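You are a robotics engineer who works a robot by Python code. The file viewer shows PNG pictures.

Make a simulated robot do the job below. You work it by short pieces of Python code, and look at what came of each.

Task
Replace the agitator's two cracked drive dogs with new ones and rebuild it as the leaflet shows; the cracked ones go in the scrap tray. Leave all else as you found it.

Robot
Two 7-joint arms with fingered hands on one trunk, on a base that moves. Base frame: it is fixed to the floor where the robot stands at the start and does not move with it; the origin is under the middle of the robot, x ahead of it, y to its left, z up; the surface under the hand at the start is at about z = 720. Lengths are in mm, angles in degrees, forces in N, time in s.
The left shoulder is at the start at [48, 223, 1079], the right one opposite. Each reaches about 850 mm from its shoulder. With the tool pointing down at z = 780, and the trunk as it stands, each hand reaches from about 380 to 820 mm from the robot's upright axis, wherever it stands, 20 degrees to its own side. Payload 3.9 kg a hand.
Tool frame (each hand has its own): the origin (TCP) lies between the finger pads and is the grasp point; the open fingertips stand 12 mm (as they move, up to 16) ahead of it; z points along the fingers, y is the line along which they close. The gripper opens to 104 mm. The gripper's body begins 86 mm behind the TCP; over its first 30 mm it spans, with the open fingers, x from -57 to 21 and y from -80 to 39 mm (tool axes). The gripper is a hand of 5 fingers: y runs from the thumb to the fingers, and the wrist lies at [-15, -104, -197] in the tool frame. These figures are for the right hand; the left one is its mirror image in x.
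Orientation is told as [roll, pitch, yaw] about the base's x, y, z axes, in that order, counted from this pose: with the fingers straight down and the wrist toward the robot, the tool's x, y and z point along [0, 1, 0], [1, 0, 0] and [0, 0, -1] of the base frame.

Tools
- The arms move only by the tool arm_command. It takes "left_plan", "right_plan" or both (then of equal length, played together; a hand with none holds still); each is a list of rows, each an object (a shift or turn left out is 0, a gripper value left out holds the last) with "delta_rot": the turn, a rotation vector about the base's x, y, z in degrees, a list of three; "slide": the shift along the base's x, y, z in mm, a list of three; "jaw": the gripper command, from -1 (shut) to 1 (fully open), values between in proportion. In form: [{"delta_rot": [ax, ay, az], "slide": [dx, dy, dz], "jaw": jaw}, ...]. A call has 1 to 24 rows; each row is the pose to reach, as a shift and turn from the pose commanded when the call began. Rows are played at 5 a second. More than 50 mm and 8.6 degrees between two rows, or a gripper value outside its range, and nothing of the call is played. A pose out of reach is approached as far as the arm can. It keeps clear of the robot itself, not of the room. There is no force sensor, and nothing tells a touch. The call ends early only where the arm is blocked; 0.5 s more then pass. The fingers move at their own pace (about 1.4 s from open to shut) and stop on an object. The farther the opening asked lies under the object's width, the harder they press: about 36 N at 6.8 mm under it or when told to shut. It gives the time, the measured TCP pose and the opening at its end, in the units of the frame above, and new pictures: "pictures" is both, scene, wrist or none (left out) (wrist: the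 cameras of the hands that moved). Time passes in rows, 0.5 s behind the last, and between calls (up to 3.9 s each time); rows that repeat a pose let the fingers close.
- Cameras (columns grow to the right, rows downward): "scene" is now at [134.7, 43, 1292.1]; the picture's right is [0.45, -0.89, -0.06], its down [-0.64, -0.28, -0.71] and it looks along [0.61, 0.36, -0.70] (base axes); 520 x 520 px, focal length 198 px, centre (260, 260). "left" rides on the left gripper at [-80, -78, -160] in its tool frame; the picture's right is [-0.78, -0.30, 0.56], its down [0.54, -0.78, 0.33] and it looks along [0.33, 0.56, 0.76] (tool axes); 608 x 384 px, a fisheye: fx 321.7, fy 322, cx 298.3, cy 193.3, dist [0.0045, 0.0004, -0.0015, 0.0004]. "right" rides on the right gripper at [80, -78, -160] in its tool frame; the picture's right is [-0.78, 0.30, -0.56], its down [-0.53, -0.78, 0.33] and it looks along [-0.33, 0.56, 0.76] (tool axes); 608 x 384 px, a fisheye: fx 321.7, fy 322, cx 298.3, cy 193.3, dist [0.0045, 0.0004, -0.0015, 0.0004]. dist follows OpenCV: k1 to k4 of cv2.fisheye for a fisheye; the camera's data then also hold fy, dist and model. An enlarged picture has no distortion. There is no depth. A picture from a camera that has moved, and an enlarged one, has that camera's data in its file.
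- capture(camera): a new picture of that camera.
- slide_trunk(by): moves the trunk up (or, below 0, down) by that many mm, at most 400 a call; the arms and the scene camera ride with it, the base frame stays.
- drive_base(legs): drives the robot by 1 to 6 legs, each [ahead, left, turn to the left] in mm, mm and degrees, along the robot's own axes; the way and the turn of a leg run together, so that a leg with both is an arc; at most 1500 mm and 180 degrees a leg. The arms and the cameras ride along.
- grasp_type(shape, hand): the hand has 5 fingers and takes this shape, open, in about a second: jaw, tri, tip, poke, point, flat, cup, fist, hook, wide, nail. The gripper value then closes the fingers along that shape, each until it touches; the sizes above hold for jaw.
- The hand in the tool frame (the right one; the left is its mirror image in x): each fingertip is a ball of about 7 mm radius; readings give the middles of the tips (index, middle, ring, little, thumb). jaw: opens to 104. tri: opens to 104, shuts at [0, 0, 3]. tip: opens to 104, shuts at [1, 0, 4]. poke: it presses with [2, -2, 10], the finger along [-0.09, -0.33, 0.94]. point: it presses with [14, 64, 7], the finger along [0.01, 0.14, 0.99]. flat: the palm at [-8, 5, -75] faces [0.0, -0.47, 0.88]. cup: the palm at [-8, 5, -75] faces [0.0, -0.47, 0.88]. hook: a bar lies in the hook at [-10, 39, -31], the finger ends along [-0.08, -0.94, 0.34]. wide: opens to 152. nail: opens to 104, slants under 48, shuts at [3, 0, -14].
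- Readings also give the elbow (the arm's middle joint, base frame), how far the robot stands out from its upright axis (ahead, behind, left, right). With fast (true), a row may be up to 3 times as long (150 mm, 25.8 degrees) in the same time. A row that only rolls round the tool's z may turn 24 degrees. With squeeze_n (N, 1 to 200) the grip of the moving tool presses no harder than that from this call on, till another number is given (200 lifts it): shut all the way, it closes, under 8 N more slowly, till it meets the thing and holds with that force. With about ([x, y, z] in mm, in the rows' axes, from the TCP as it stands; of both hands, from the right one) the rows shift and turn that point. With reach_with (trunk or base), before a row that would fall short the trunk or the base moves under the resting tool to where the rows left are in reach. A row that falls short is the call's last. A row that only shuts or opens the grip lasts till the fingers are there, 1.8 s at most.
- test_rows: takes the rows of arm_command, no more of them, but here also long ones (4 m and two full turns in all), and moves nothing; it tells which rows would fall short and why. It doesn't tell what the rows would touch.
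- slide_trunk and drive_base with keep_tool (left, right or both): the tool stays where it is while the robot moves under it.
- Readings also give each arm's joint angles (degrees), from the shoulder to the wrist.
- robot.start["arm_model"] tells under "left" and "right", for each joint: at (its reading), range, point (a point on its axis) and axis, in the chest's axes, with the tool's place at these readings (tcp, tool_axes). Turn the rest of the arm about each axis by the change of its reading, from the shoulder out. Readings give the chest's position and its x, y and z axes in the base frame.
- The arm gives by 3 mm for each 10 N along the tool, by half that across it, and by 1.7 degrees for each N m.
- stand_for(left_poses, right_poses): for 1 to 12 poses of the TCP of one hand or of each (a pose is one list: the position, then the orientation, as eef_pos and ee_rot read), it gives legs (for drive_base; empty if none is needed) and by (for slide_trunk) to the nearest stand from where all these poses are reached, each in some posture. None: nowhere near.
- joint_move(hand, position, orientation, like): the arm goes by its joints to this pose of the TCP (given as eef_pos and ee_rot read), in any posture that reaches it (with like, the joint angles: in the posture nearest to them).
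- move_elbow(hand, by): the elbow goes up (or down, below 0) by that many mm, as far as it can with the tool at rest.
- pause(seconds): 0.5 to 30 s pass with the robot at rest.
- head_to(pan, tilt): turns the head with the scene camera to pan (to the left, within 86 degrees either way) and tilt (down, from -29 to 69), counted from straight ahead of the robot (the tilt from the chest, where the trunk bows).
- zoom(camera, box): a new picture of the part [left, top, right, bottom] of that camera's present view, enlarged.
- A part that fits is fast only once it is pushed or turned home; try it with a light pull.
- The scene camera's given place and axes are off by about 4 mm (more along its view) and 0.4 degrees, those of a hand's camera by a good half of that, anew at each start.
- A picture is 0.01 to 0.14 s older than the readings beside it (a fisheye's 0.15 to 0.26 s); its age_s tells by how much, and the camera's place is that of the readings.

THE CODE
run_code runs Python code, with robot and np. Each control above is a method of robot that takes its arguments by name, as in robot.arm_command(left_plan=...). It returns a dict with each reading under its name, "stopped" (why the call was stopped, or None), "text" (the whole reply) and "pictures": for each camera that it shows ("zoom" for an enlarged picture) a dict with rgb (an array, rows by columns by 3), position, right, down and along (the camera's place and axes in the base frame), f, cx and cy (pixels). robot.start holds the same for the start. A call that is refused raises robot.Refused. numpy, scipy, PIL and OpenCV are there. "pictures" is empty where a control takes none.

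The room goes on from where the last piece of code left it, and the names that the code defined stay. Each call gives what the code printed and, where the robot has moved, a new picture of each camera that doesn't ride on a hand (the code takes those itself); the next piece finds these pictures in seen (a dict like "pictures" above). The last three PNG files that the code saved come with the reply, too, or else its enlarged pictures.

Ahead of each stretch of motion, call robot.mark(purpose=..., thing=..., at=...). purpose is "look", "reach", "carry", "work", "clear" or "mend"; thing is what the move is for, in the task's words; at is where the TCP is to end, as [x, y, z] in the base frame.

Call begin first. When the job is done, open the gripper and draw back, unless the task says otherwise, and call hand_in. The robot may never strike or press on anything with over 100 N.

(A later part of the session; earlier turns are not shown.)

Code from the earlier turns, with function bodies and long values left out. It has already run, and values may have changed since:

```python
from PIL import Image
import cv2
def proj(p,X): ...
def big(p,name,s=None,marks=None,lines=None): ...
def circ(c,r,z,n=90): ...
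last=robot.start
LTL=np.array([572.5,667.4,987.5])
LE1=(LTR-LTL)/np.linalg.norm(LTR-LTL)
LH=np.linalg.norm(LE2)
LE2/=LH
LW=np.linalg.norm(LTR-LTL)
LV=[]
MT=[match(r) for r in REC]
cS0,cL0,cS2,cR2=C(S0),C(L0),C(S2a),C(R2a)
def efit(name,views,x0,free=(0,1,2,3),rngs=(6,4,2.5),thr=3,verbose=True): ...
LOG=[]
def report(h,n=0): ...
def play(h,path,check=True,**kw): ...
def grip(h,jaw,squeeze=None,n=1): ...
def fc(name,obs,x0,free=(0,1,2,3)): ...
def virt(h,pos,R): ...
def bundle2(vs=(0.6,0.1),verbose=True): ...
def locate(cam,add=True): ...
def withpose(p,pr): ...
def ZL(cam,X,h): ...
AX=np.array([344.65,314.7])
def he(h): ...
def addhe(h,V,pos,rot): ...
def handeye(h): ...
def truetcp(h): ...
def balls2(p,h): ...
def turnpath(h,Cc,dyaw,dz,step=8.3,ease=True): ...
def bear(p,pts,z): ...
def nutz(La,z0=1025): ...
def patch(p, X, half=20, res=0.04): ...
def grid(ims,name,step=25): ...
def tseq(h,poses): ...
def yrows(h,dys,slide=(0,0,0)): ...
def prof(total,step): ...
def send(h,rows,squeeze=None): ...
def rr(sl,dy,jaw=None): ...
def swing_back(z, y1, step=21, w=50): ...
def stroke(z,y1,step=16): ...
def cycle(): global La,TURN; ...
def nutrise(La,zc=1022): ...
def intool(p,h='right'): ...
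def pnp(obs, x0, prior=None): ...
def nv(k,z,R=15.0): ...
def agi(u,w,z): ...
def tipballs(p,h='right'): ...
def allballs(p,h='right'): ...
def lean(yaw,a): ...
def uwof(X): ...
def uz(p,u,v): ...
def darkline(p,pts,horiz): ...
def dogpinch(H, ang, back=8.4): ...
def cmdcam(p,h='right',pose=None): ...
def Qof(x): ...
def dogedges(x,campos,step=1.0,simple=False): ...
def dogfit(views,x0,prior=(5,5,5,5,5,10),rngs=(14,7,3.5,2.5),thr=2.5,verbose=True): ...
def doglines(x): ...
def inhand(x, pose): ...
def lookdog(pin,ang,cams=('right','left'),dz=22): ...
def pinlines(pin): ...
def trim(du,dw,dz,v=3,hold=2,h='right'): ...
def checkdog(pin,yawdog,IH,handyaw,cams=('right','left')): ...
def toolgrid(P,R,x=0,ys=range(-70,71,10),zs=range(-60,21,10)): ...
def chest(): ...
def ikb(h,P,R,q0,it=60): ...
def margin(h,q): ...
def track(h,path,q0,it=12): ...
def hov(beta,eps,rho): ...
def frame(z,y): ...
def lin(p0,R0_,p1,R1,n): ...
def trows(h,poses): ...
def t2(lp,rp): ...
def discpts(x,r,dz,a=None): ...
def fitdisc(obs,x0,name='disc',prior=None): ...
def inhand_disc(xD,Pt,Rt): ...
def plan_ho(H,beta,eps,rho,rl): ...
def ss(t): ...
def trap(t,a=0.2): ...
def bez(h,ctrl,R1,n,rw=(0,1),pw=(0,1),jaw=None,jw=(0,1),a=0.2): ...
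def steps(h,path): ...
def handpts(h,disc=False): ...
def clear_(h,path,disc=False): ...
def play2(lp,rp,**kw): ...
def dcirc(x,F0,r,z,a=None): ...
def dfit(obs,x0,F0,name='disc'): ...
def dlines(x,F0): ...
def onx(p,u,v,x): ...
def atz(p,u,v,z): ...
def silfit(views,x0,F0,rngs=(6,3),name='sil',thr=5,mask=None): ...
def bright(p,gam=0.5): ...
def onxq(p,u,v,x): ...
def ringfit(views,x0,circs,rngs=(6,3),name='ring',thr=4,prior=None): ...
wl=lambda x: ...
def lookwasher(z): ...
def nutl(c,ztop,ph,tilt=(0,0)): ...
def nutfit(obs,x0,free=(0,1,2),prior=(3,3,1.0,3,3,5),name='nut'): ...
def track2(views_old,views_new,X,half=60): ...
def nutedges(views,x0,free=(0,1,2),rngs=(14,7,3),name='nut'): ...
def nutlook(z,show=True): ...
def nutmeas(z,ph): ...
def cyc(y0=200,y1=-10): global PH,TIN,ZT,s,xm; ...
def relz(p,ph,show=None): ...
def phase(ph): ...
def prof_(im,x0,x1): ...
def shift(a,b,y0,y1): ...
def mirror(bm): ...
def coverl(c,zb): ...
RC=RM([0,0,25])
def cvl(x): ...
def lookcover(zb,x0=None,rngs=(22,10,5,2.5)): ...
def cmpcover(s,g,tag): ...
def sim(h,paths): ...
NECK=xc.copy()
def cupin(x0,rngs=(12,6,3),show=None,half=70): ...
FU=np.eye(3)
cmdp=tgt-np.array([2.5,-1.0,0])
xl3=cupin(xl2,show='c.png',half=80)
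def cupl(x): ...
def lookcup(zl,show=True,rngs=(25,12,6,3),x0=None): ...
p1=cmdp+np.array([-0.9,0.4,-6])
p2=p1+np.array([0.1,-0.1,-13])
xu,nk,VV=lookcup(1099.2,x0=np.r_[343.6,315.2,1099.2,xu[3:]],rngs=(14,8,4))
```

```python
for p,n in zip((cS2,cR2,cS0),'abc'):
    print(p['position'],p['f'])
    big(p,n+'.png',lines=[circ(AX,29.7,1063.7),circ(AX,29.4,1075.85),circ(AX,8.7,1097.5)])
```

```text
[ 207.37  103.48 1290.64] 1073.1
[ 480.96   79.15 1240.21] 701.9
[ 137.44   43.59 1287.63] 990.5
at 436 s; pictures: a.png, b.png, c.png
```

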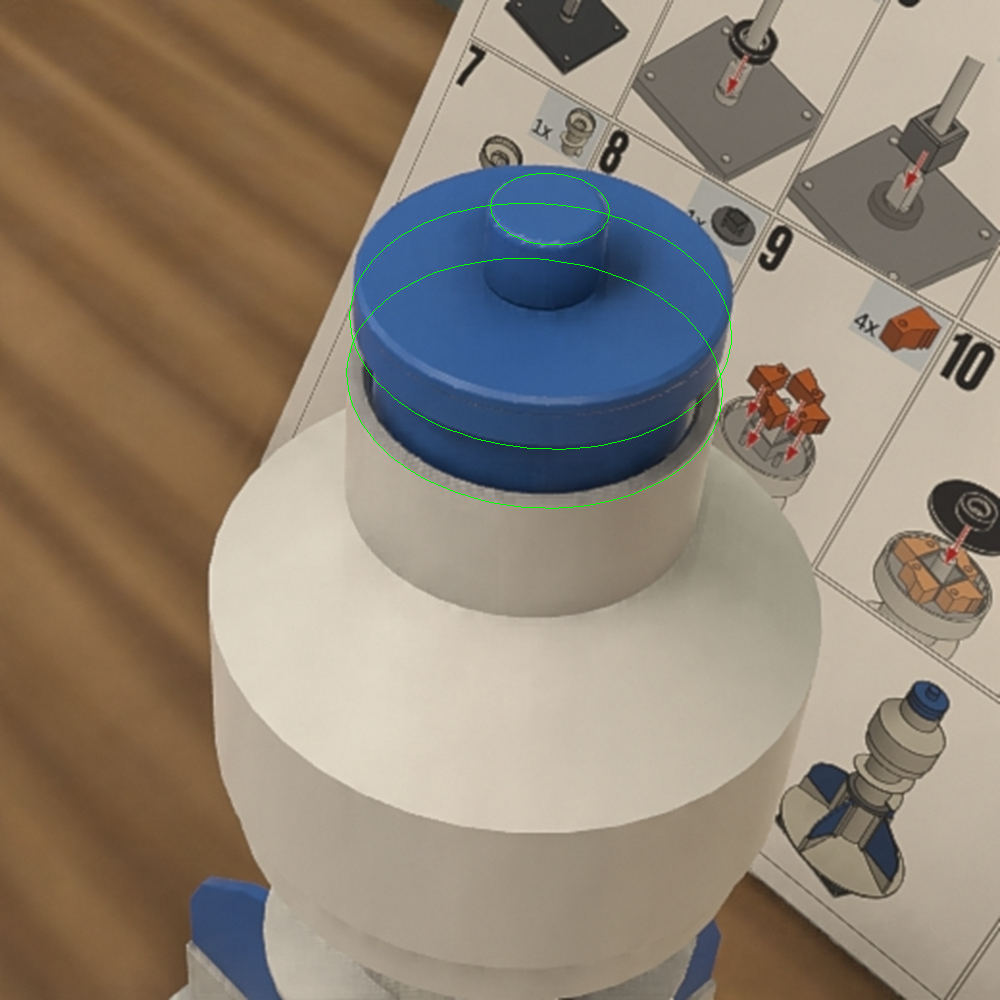

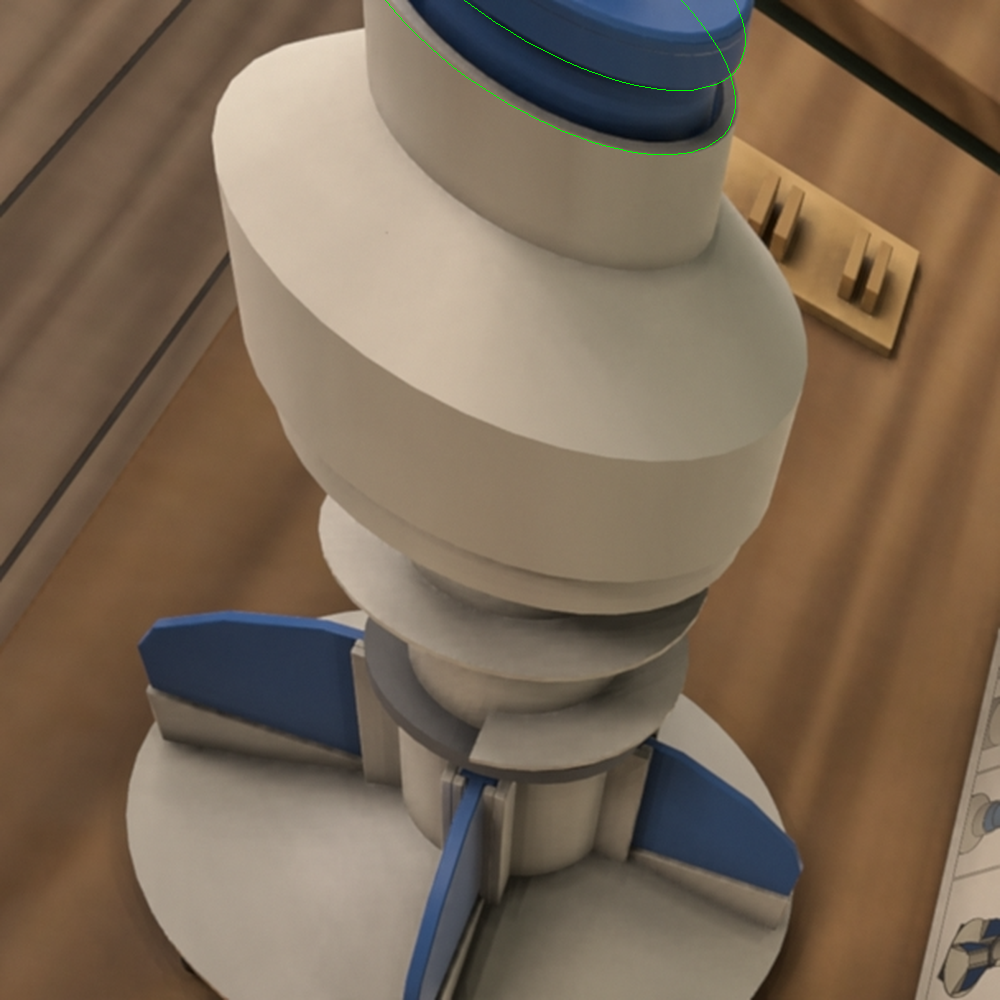

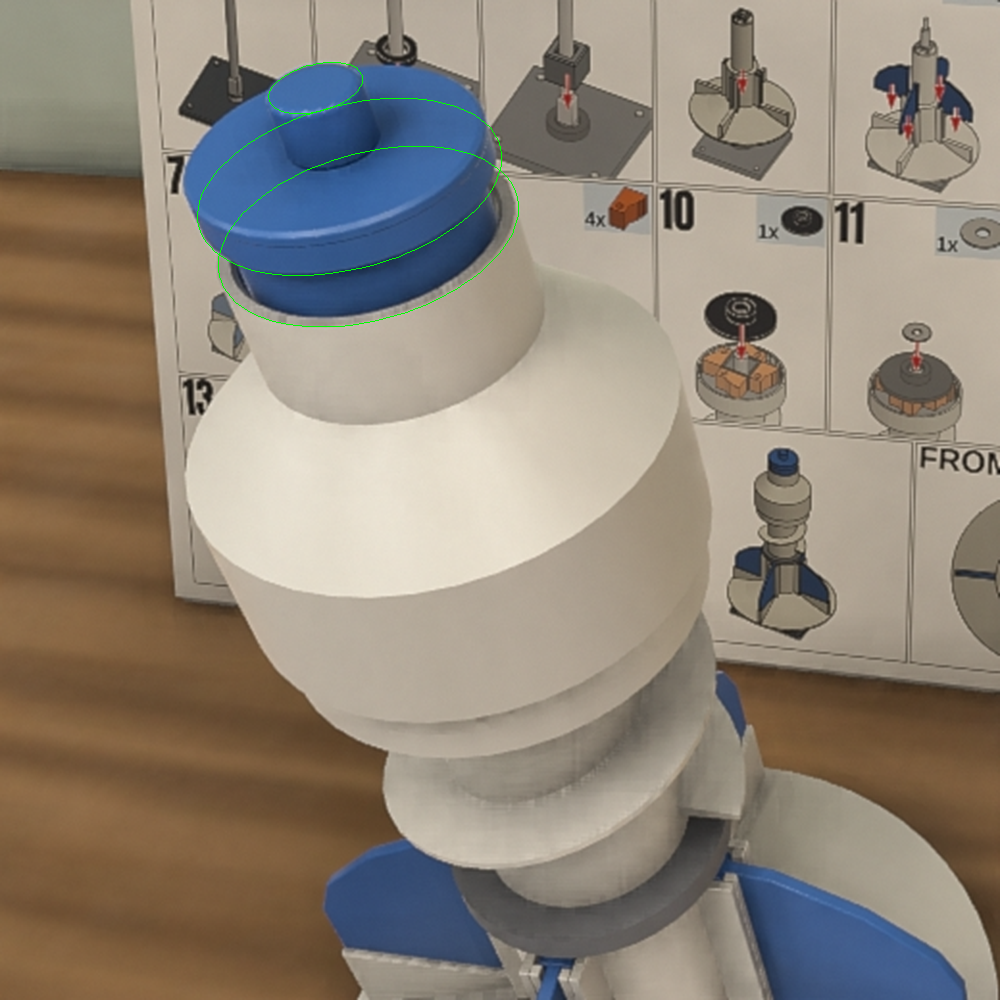

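```python
p3=np.array([338.2,316.7,1094.3])
play('left',[(p2+(p3-p2)*f,RC,-1.0) for f in (0.3,0.6,0.85,1,1)])
def lidgap(zb,rngs=(12,6,3),show=True,x=None):
    X=np.array([*AX,1072]);s=ZL('scene',X,32);g=ZL('right',X,55)
    n=efit('neck top',[(s,[(-85,85)]),(g,[(-85,-45),(45,110)])],[*NECK[:2],1064,29.7],free=(0,1,2),rngs=(8,4,2.5))
    lt=efit('lid far edge',[(g,[(75,110),(250,285)]),(s,[(70,110),(250,290)])],[*n[:2],zb+7,29.4],free=(0,1),rngs=(8,4))
    lb=efit('lid bottom',[(g,[(-60,60)])],[*lt[:2],zb,29.4],free=(2,),rngs=rngs)
    ni=efit('neck inner near',[(g,[(-50,50)])],[*n[:2],1064,27.2],free=(2,),rngs=(6,3))
    print('gap',(lb[2]-n[2]).round(2),'gap vs inner',(lb[2]-ni[2]).round(2))
    if show:
        for p,nm in zip((s,g),'ab'): big(p,nm+'.png',lines=[circ(lb,29.4,lb[2]),circ(n,29.7,n[2])])
    return lb,n,ni,s,g
o=lidgap(1077)
xl5=cupin(xl3,half=80)
```

```text
left cmd [ 338.2  316.7 1094.3] [ 0.  0. 25.] | meas-cmd [0.5 1.3 2.3] [0.14 0.18 0.2 ] | w 7.1 q [-11.2, 139.6, 55.3, 126.5, 110.1, -58.1, 59.6] t 437.4 rows 5 stopped None
loc scene 81 [-0.15 -0.07 -0.37  0.02  0.01 -0.01]
loc right 78 [ 0.09  1.14 -1.56  0.06 -0.11 -0.07]
neck top [ 343.88  315.24 1063.93   29.7 ] n [57, 29] med px 0.43
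lid far edge [ 344.1  315.3 1084.    29.4] n [23, 21] med px 1.23
lid bottom [ 344.1   315.3  1076.94   29.4 ] n [40] med px 0.49
neck inner near [ 343.88  315.24 1064.03   27.2 ] n [34] med px 0.23
gap 13.0 gap vs inner 12.9
cup in tool [  1.45  -3.41 -11.39   1.78  -0.02] n [49, 51] med 0.38
at 437 s; pictures: scene, a.png, b.png
```

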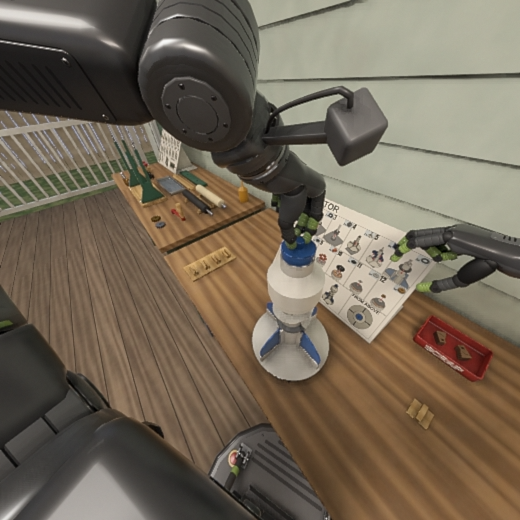

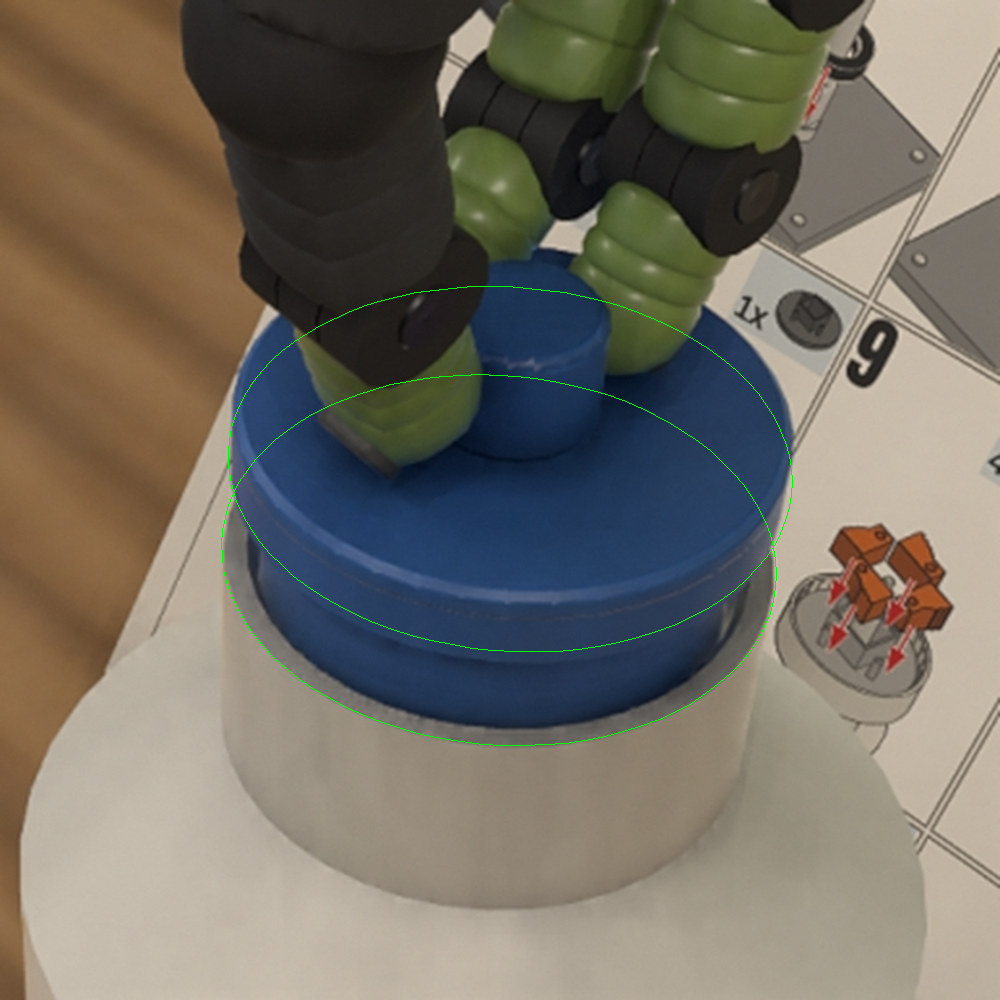

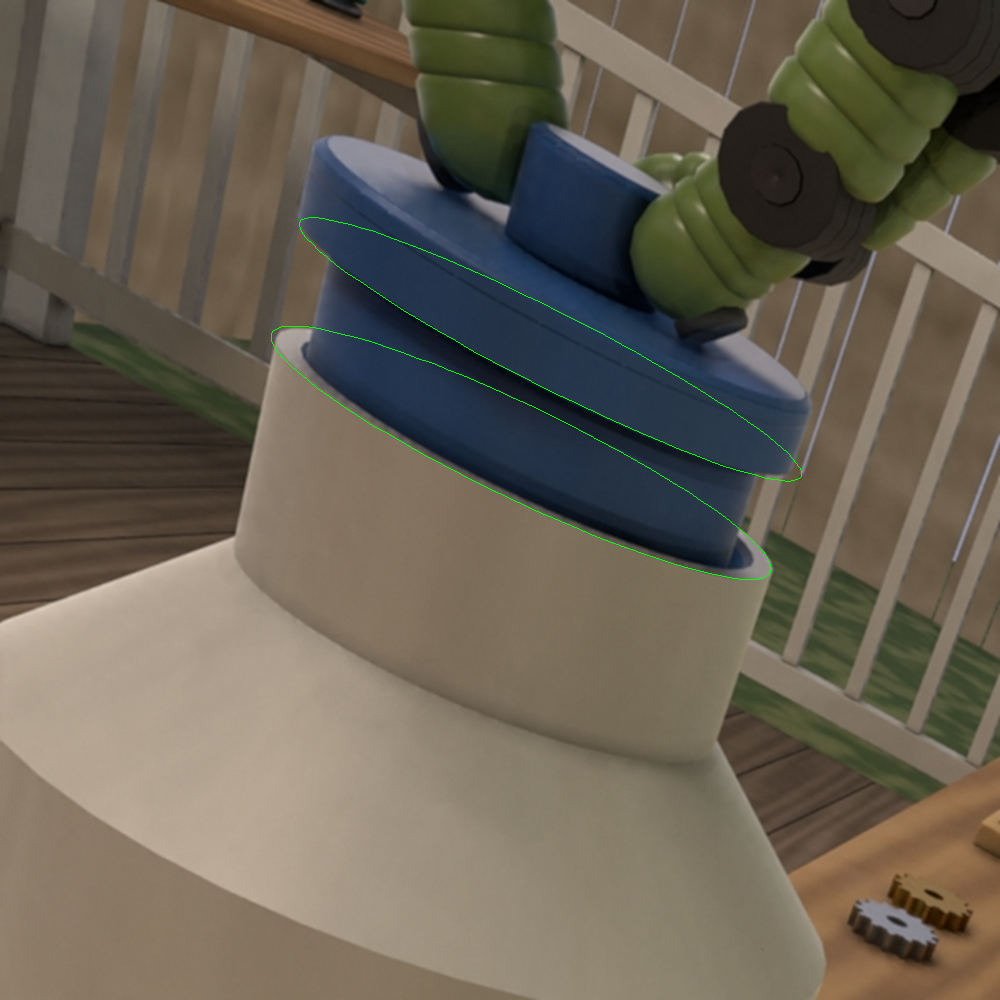

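```python
robot.mark(purpose='work',thing='cup with lid (press home)',at=[338.6,316.6,1091])
p4=np.array([338.6,316.6,1091.2])
play('left',[(p3+(p4-p3)*f,RC,-1.0) for f in (0.5,1,1)])
print(last['left_fingertips'])
o=lidgap(1076.2,rngs=(8,4))
print(truetcp('left')[0])
```

```text
left cmd [ 338.6  316.6 1091.2] [ 0.  0. 25.] | meas-cmd [ 1.5 -1.6  5.6] [ 0.27 -0.1   0.3 ] | w 7.1 q [-11.2, 139.7, 55.2, 126.7, 109.7, -57.7, 60.1] t 438.1 rows 3 stopped None
[[-8.8, 14.3, 3.9], [9.1, 7.1, 3.3], [24.1, -4.2, -66.0], [37.5, -6.4, -71.5], [0.3, -10.8, 3.5]]
loc scene 80 [-0.27  0.13 -0.35  0.01  0.02 -0.01]
loc right 79 [ 0.21 -0.52 -0.82  0.03 -0.1   0.09]
neck top [ 344.55  314.34 1064.11   29.7 ] n [54, 33] med px 0.3
lid far edge [ 344.65  314.15 1083.2    29.4 ] n [21, 18] med px 0.97
lid bottom [ 344.65  314.15 1076.16   29.4 ] n [41] med px 0.27
neck inner near [ 344.55  314.34 1064.15   27.2 ] n [34] med px 0.0
gap 12.05 gap vs inner 12.01
loc left 97 [ 0.35  0.32 -0.37 -0.01  0.06  0.08]
[ 339.92  316.51 1095.1 ]
at 438 s; pictures: scene, a.png, b.png
```

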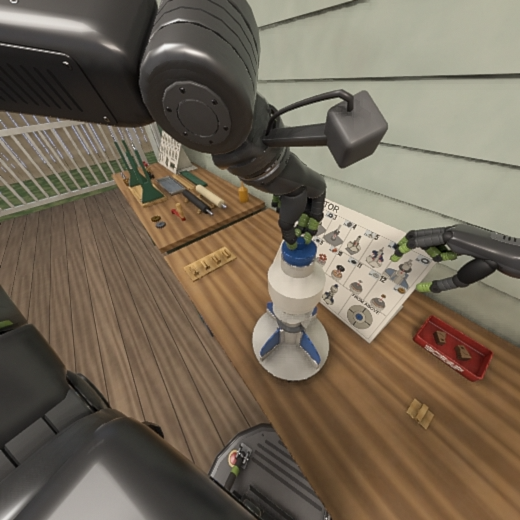

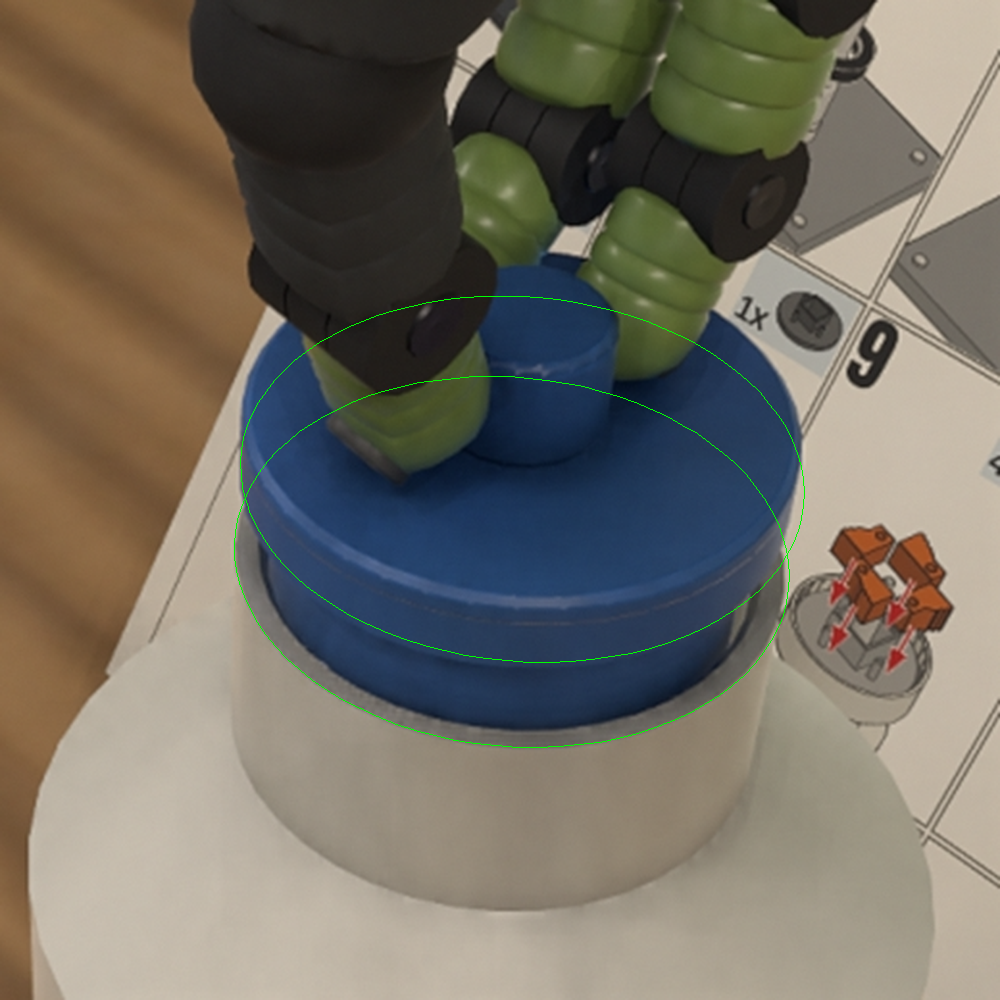

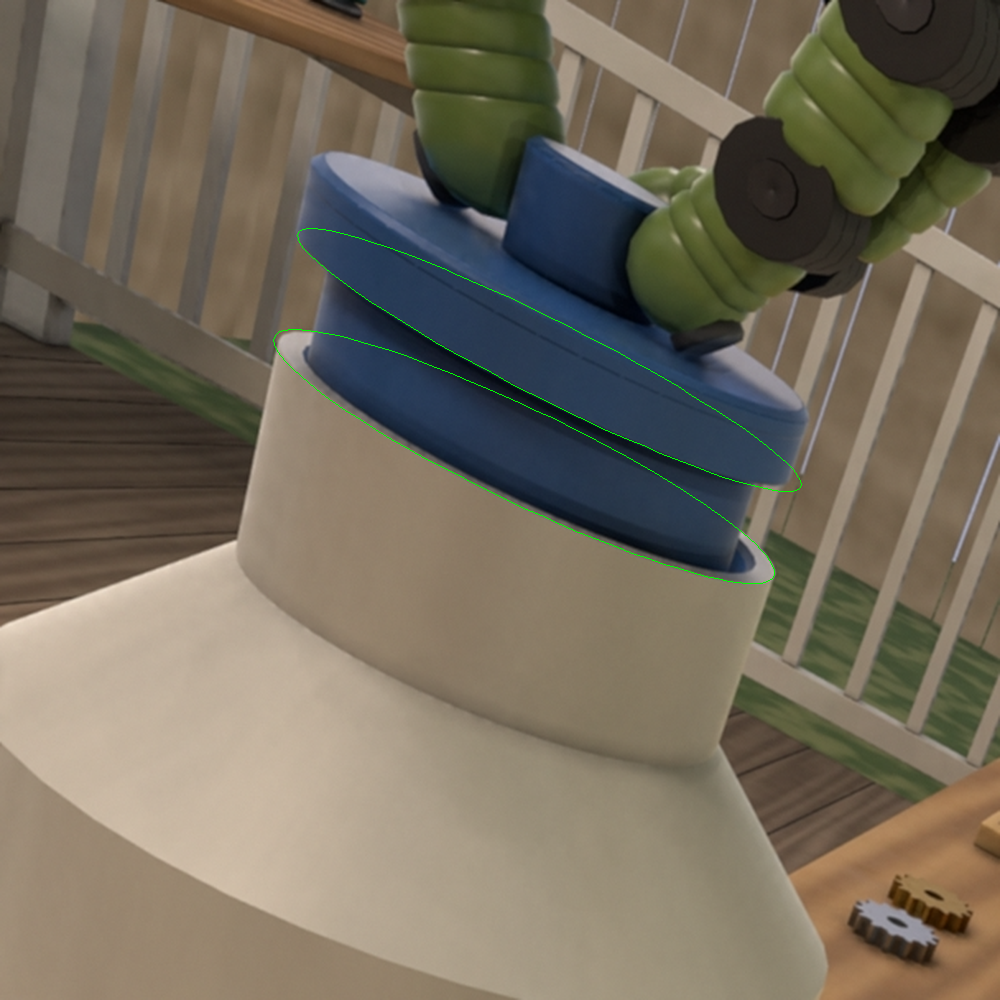

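```python
p5=np.array([338.6,316.6,1089.2])
play('left',[(p5,RC,-1.0)]*2)
o=lidgap(1076.2,rngs=(8,4),show=False)
print(truetcp('left')[0])
p6=np.array([338.6,316.6,1096.4])
play('left',[(p5+(p6-p5)*f,RC,-1.0) for f in (0.4,0.8,1,1)])
o=lidgap(1076.6,rngs=(14,8,4))
print(truetcp('left')[0],last['left_fingertips'])
```

```text
left cmd [ 338.6  316.6 1089.2] [ 0.  0. 25.] | meas-cmd [ 1.5 -1.4  7.4] [ 0.22 -0.23  0.3 ] | w 7.1 q [-11.3, 139.6, 55.1, 126.7, 109.6, -57.6, 60.1] t 438.6 rows 2 stopped None
loc scene 80 [-0.29 -0.04 -0.43  0.01  0.02 -0.01]
loc right 78 [ 0.37 -0.28 -0.94  0.02 -0.11  0.11]
neck top [ 344.67  314.74 1063.81   29.7 ] n [57, 31] med px 0.44
lid far edge [ 344.51  313.91 1083.2    29.4 ] n [21, 17] med px 0.52
lid bottom [ 344.51  313.91 1075.96   29.4 ] n [41] med px 0.41
neck inner near [ 344.67  314.74 1063.92   27.2 ] n [34] med px 0.23
gap 12.16 gap vs inner 12.05
loc left 97 [ 1.03 -0.14 -0.45  0.02  0.05  0.07]
[ 340.73  316.27 1094.91]
left cmd [ 338.6  316.6 1096.4] [ 0.  0. 25.] | meas-cmd [ 2.7  0.  -0.4] [0.14 0.4  0.3 ] | w 5.1 q [-11.2, 139.8, 55.3, 126.2, 110.4, -58.1, 59.4] t 439.5 rows 4 stopped None
loc scene 81 [-0.27 -0.17 -0.31  0.01  0.   -0.02]
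loc right 78 [-1.01  0.36  0.26  0.06 -0.02  0.05]
neck top [ 343.63  314.66 1064.54   29.7 ] n [57, 19] med px 0.52
lid far edge [ 344.07  314.24 1083.6    29.4 ] n [13, 20] med px 0.58
lid bottom [ 344.07  314.24 1076.29   29.4 ] n [41] med px 0.51
neck inner near [ 343.63  314.66 1064.01   27.2 ] n [31] med px 0.97
gap 11.75 gap vs inner 12.27
loc left 97 [-0.06  1.3   0.03  0.12  0.02 -0.06]
[ 340.82  317.62 1095.63] [[-8.8, 15.0, 5.0], [8.4, 6.9, 3.9], [24.1, -4.2, -66.0], [37.5, -6.4, -71.5], [0.3, -10.8, 3.5]]
at 440 s; pictures: scene, a.png, b.png
```

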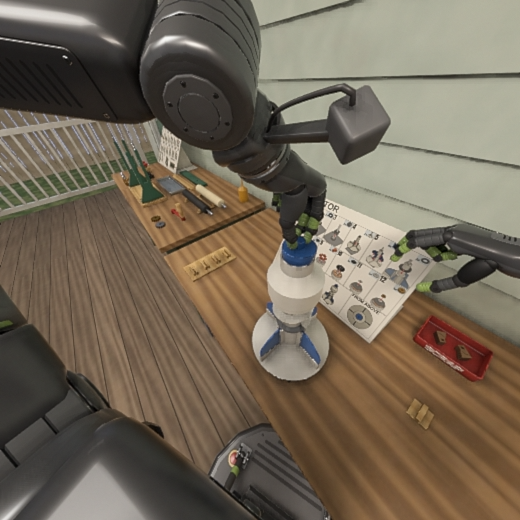

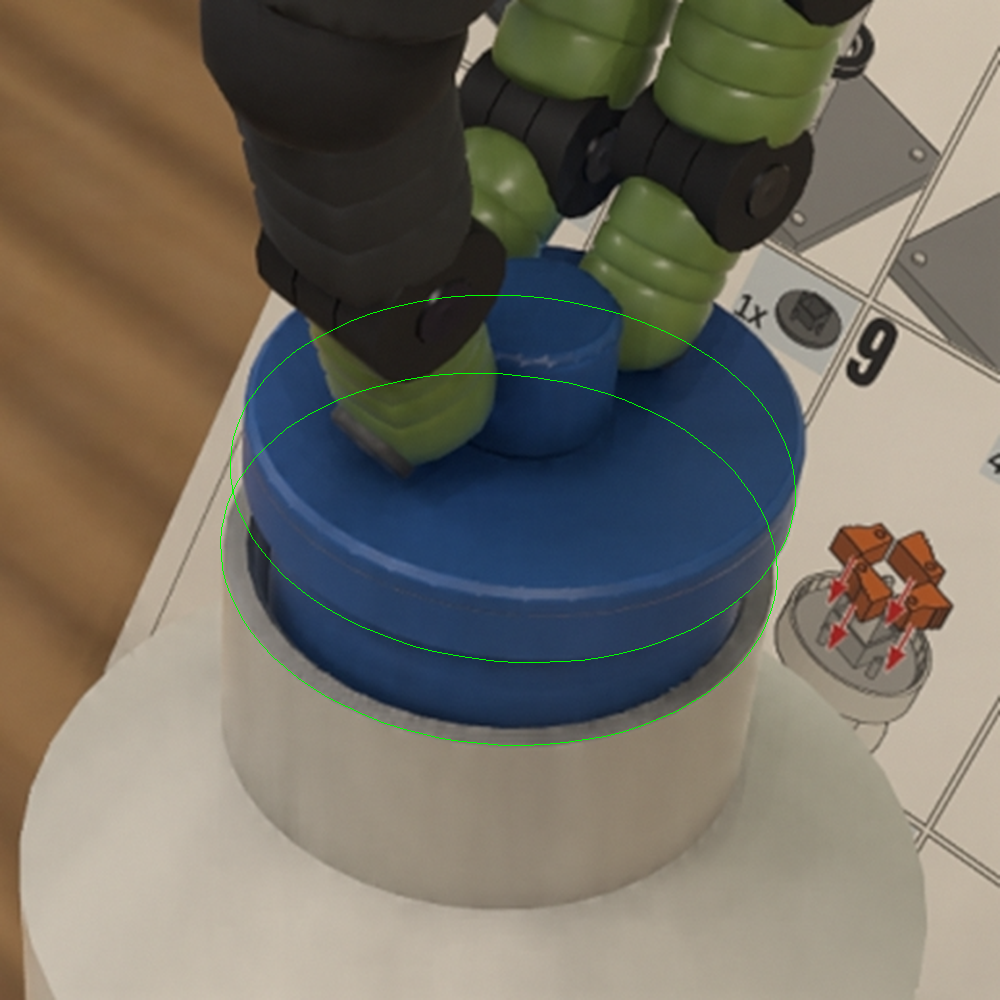

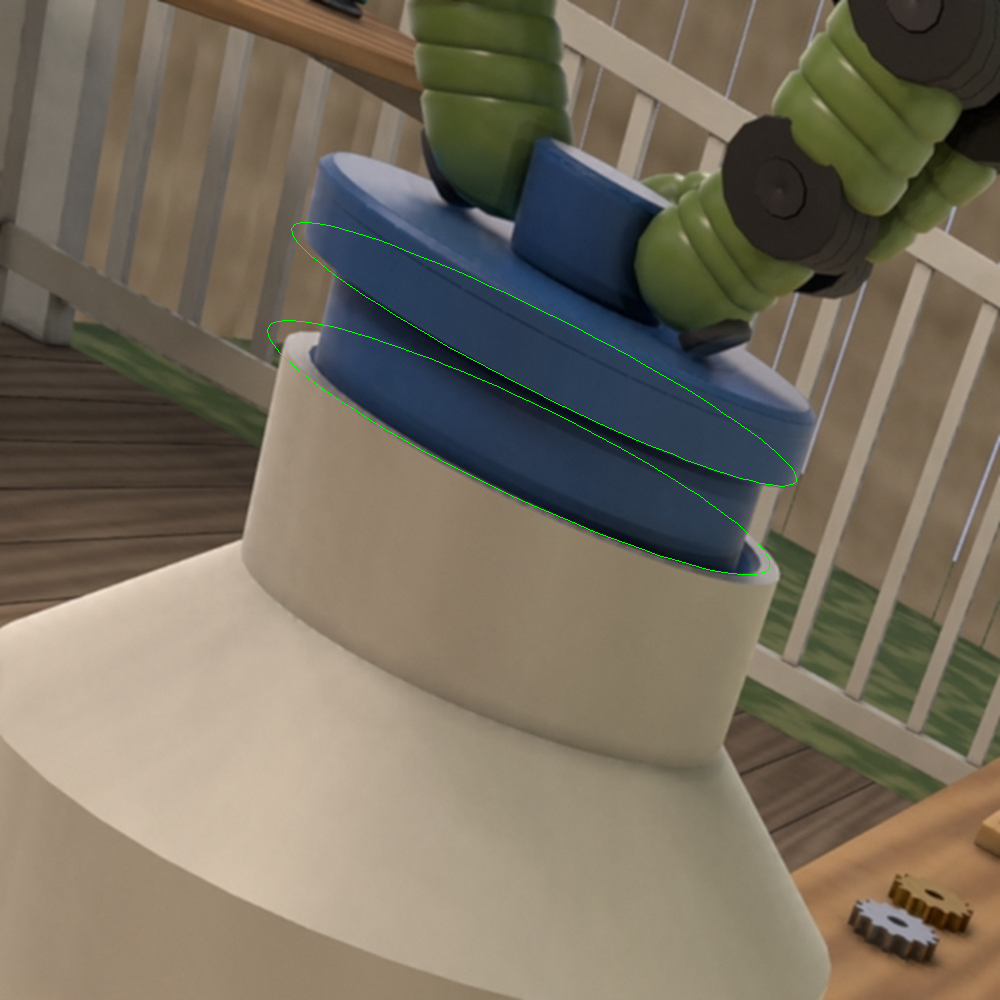

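```python
p7=np.array([338.2,316.6,1098.2])
play('left',[(p7,RC,-1.0)]*2)
o=lidgap(1077.2,rngs=(16,8,4))
print(truetcp('left')[0],last['left_fingertips'])
```

```text
left cmd [ 338.2  316.6 1098.2] [ 0.  0. 25.] | meas-cmd [1.8 0.8 0.3] [0.19 0.31 0.3 ] | w 5.1 q [-11.1, 139.8, 55.4, 126.1, 110.5, -58.2, 59.3] t 440.1 rows 2 stopped None
loc scene 81 [-0.28 -0.03 -0.4   0.01  0.01 -0.02]
loc right 78 [-0.66  0.57  0.37  0.06 -0.03  0.06]
neck top [ 343.92  315.22 1063.84   29.7 ] n [56, 24] med px 0.38
lid far edge [ 343.92  314.21 1084.2    29.4 ] n [15, 22] med px 0.75
lid bottom [ 343.92  314.21 1076.53   29.4 ] n [38] med px 0.44
neck inner near [ 343.92  315.22 1064.08   27.2 ] n [31] med px 0.26
gap 12.69 gap vs inner 12.45
loc left 97 [ 0.78  0.77 -1.77  0.09  0.08  0.01]
[ 340.97  316.69 1096.42] [[-8.8, 15.0, 5.0], [8.4, 6.9, 3.9], [24.1, -4.2, -66.0], [37.5, -6.4, -71.5], [0.3, -10.8, 3.5]]
at 440 s; pictures: scene, a.png, b.png
```

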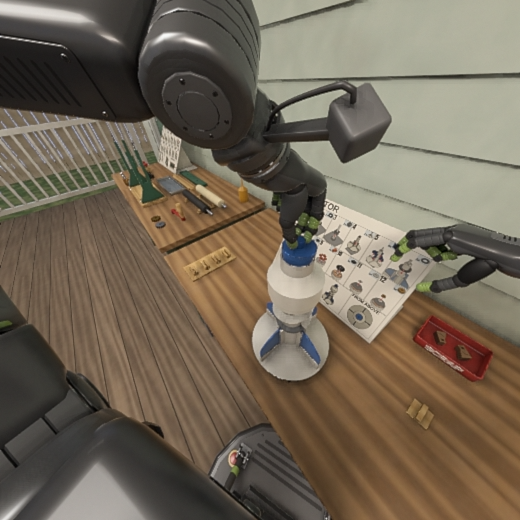

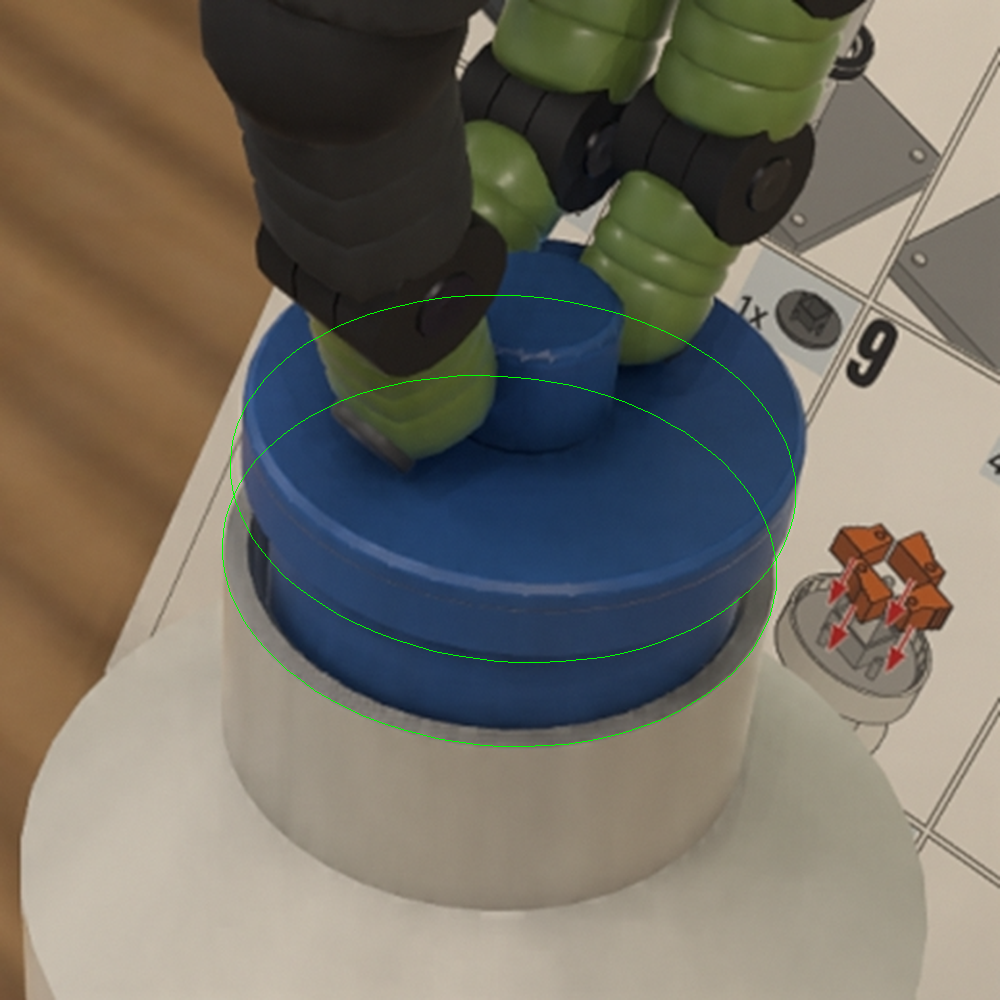

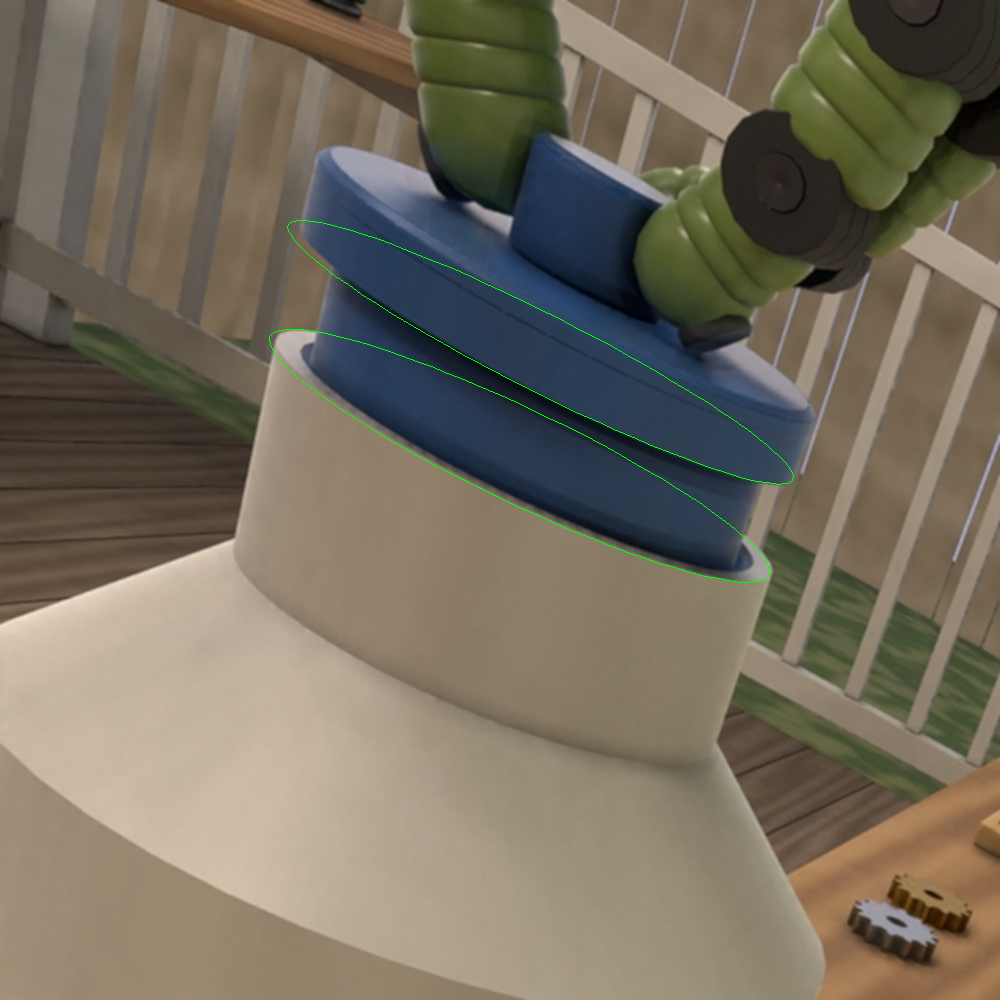

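```python
print(LW,LH,type(LOG[0]),str(LOG[0])[:300],len(LOG))
def rectc(tiles,a0,a1,b0,b1,n=1400):
    m=int(n*(b1-b0)*LH/((a1-a0)*LW))
    A,B=np.meshgrid(np.linspace(a0,a1,n),np.linspace(b0,b1,m))
    X=LTL+A[...,None]*LW*LE1+B[...,None]*LH*LE2
    acc=np.zeros((m,n,3),np.float32);wt=np.zeros((m,n),np.float32)
    for p in tiles:
        uv=proj(p,X.reshape(-1,3)).reshape(m,n,2).astype(np.float32);N=p['rgb'].shape[0]
        im=cv2.remap(p['rgb'].astype(np.float32),uv[...,0]-.5,uv[...,1]-.5,cv2.INTER_CUBIC)
        w=np.clip(np.minimum(np.minimum(uv[...,0],N-uv[...,0]),np.minimum(uv[...,1],N-uv[...,1]))-3,0,30)
        acc+=im*w[...,None];wt+=w
    return np.clip(acc/np.maximum(wt,1e-6)[...,None],0,255).astype(np.uint8)
sc=[(len(MT[i]) if i<len(MT) else 0,i,LV[i][0],LV[i][1]) for i in range(len(LV))]
print(sorted(sc)[::-1][:25])
```

```text
418.594147116273 305.6626598450847 <class 'tuple'> ('left', 33.9, array([ 1.3,  0.1, -0.8]), array([ 0.13, -0.05,  0.  ])) 148
[(139, 1, 'left', 's1'), (137, 17, 'right', 't48.8'), (134, 16, 'right', 't43.3'), (134, 13, 'right', 't38.4'), (134, 11, 'right', 's5'), (134, 9, 'right', 's4'), (134, 5, 'right', 's2'), (134, 4, 'left', 's2'), (133, 83, 'right', 't212.3'), (133, 28, 'right', 't65.5'), (133, 19, 'right', 't51.7'), (128, 118, 'scene', 't289.9'), (128, 116, 'scene', 't288.5'), (128, 114, 'scene', 't286.8'), (128, 111, 'scene', 't285.8'), (127, 129, 'scene', 't310.0'), (127, 128, 'scene', 't305.8'), (127, 109, 'scene', 't284.6'), (127, 69, 'scene', 't190.9'), (127, 57, 'scene', 't159.2'), (127, 45, 'scene', 't140.0'), (127, 38, 'scene', 't124.0'), (127, 15, 'scene', 't43.3'), (127, 12, 'scene', 't38.4'), (127, 10, 'scene', 's5')]
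at 440 s; pictures: none, as the robot has not moved
```

```python
Image.fromarray(rectc(LV[1][2],0,1,0,1,1600)).save('a.png')
Image.fromarray(rectc(LV[1][2],0,0.55,0.62,1,1500)).save('b.png')
for e in LOG[:22]: print(e)
```

```text
('left', 33.9, array([ 1.3,  0.1, -0.8]), array([ 0.13, -0.05,  0.  ]))
('left', 38.4, array([ 0.12,  1.61, -0.2 ]), array([ 0.01,  0.22, -0.  ]))
('left', 40.6, array([ 0.22,  1.71, -0.3 ]), array([ 0.01,  0.22, -0.  ]))
('left', 43.3, array([2.4 , 1.14, 0.24]), array([ 0.21,  0.16, -0.  ]))
('right', 44.2, array([-0.5, -0.6,  0. ]), array([-0.07, -0.03, -0.  ]))
('right', 48.8, array([-1.05, -0.4 , -0.2 ]), array([-0.31, -0.07,  0.1 ]))
('right', 49.9, array([-0.9, -0.7,  0.3]), array([-0.3 ,  0.03,  0.1 ]))
('right', 51.7, array([-1.2, -1.1,  0.3]), array([-0.31, -0.07,  0.1 ]))
('right', 54.5, array([-2.3, -0.4, -0.3]), array([-0.1 ,  0.01,  0.1 ]))
('right', 57.6, array([-1.14, -1.38, -1.1 ]), array([ 0.14,  0.33, -0.  ]))
('right', 58.3, array([-0.64, -1.68, -4.6 ]), array([-0.12,  0.08,  0.1 ]))
('right', 59.8, array([ 0.6,  1.5, -1.5]), array([ 0.04,  0.42, -0.1 ]))
('right', 65.5, array([ 0.3, -0.3,  0.6]), array([ 0.18, -0.13,  0.1 ]))
('right', 69.3, array([-1.1,  0.3, -1.1]), array([0.17, 0.27, 0.2 ]))
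('right', 75.0, array([-2.3 , -0.4 ,  0.52]), array([-0.35, -0.24,  0.3 ]))
('right', 79.0, array([-1.2 ,  0.6 , -0.28]), array([-0.1 ,  0.43, -0.  ]))
('right', 84.9, array([ 0.  ,  0.5 , -0.98]), array([-0.1 ,  0.02,  0.3 ]))
('right', 88.9, array([-2.7 ,  1.1 , -1.48]), array([ 0.33,  0.54, -0.  ]))
('right', 94.2, array([-2.2 ,  0.3 ,  1.22]), array([ 0.1 , -0.02, -0.  ]))
('right', 98.1, array([-1.9 ,  0.7 , -0.48]), array([-0.16,  0.65,  0.4 ]))
('right', 103.4, array([-3.1 ,  0.7 ,  0.62]), array([-0.1 ,  0.02,  0.3 ]))
('right', 107.3, array([ 1.3 , -0.9 , -0.18]), array([-0.28,  0.02,  0.  ]))
at 440 s; pictures: a.png, b.png
```

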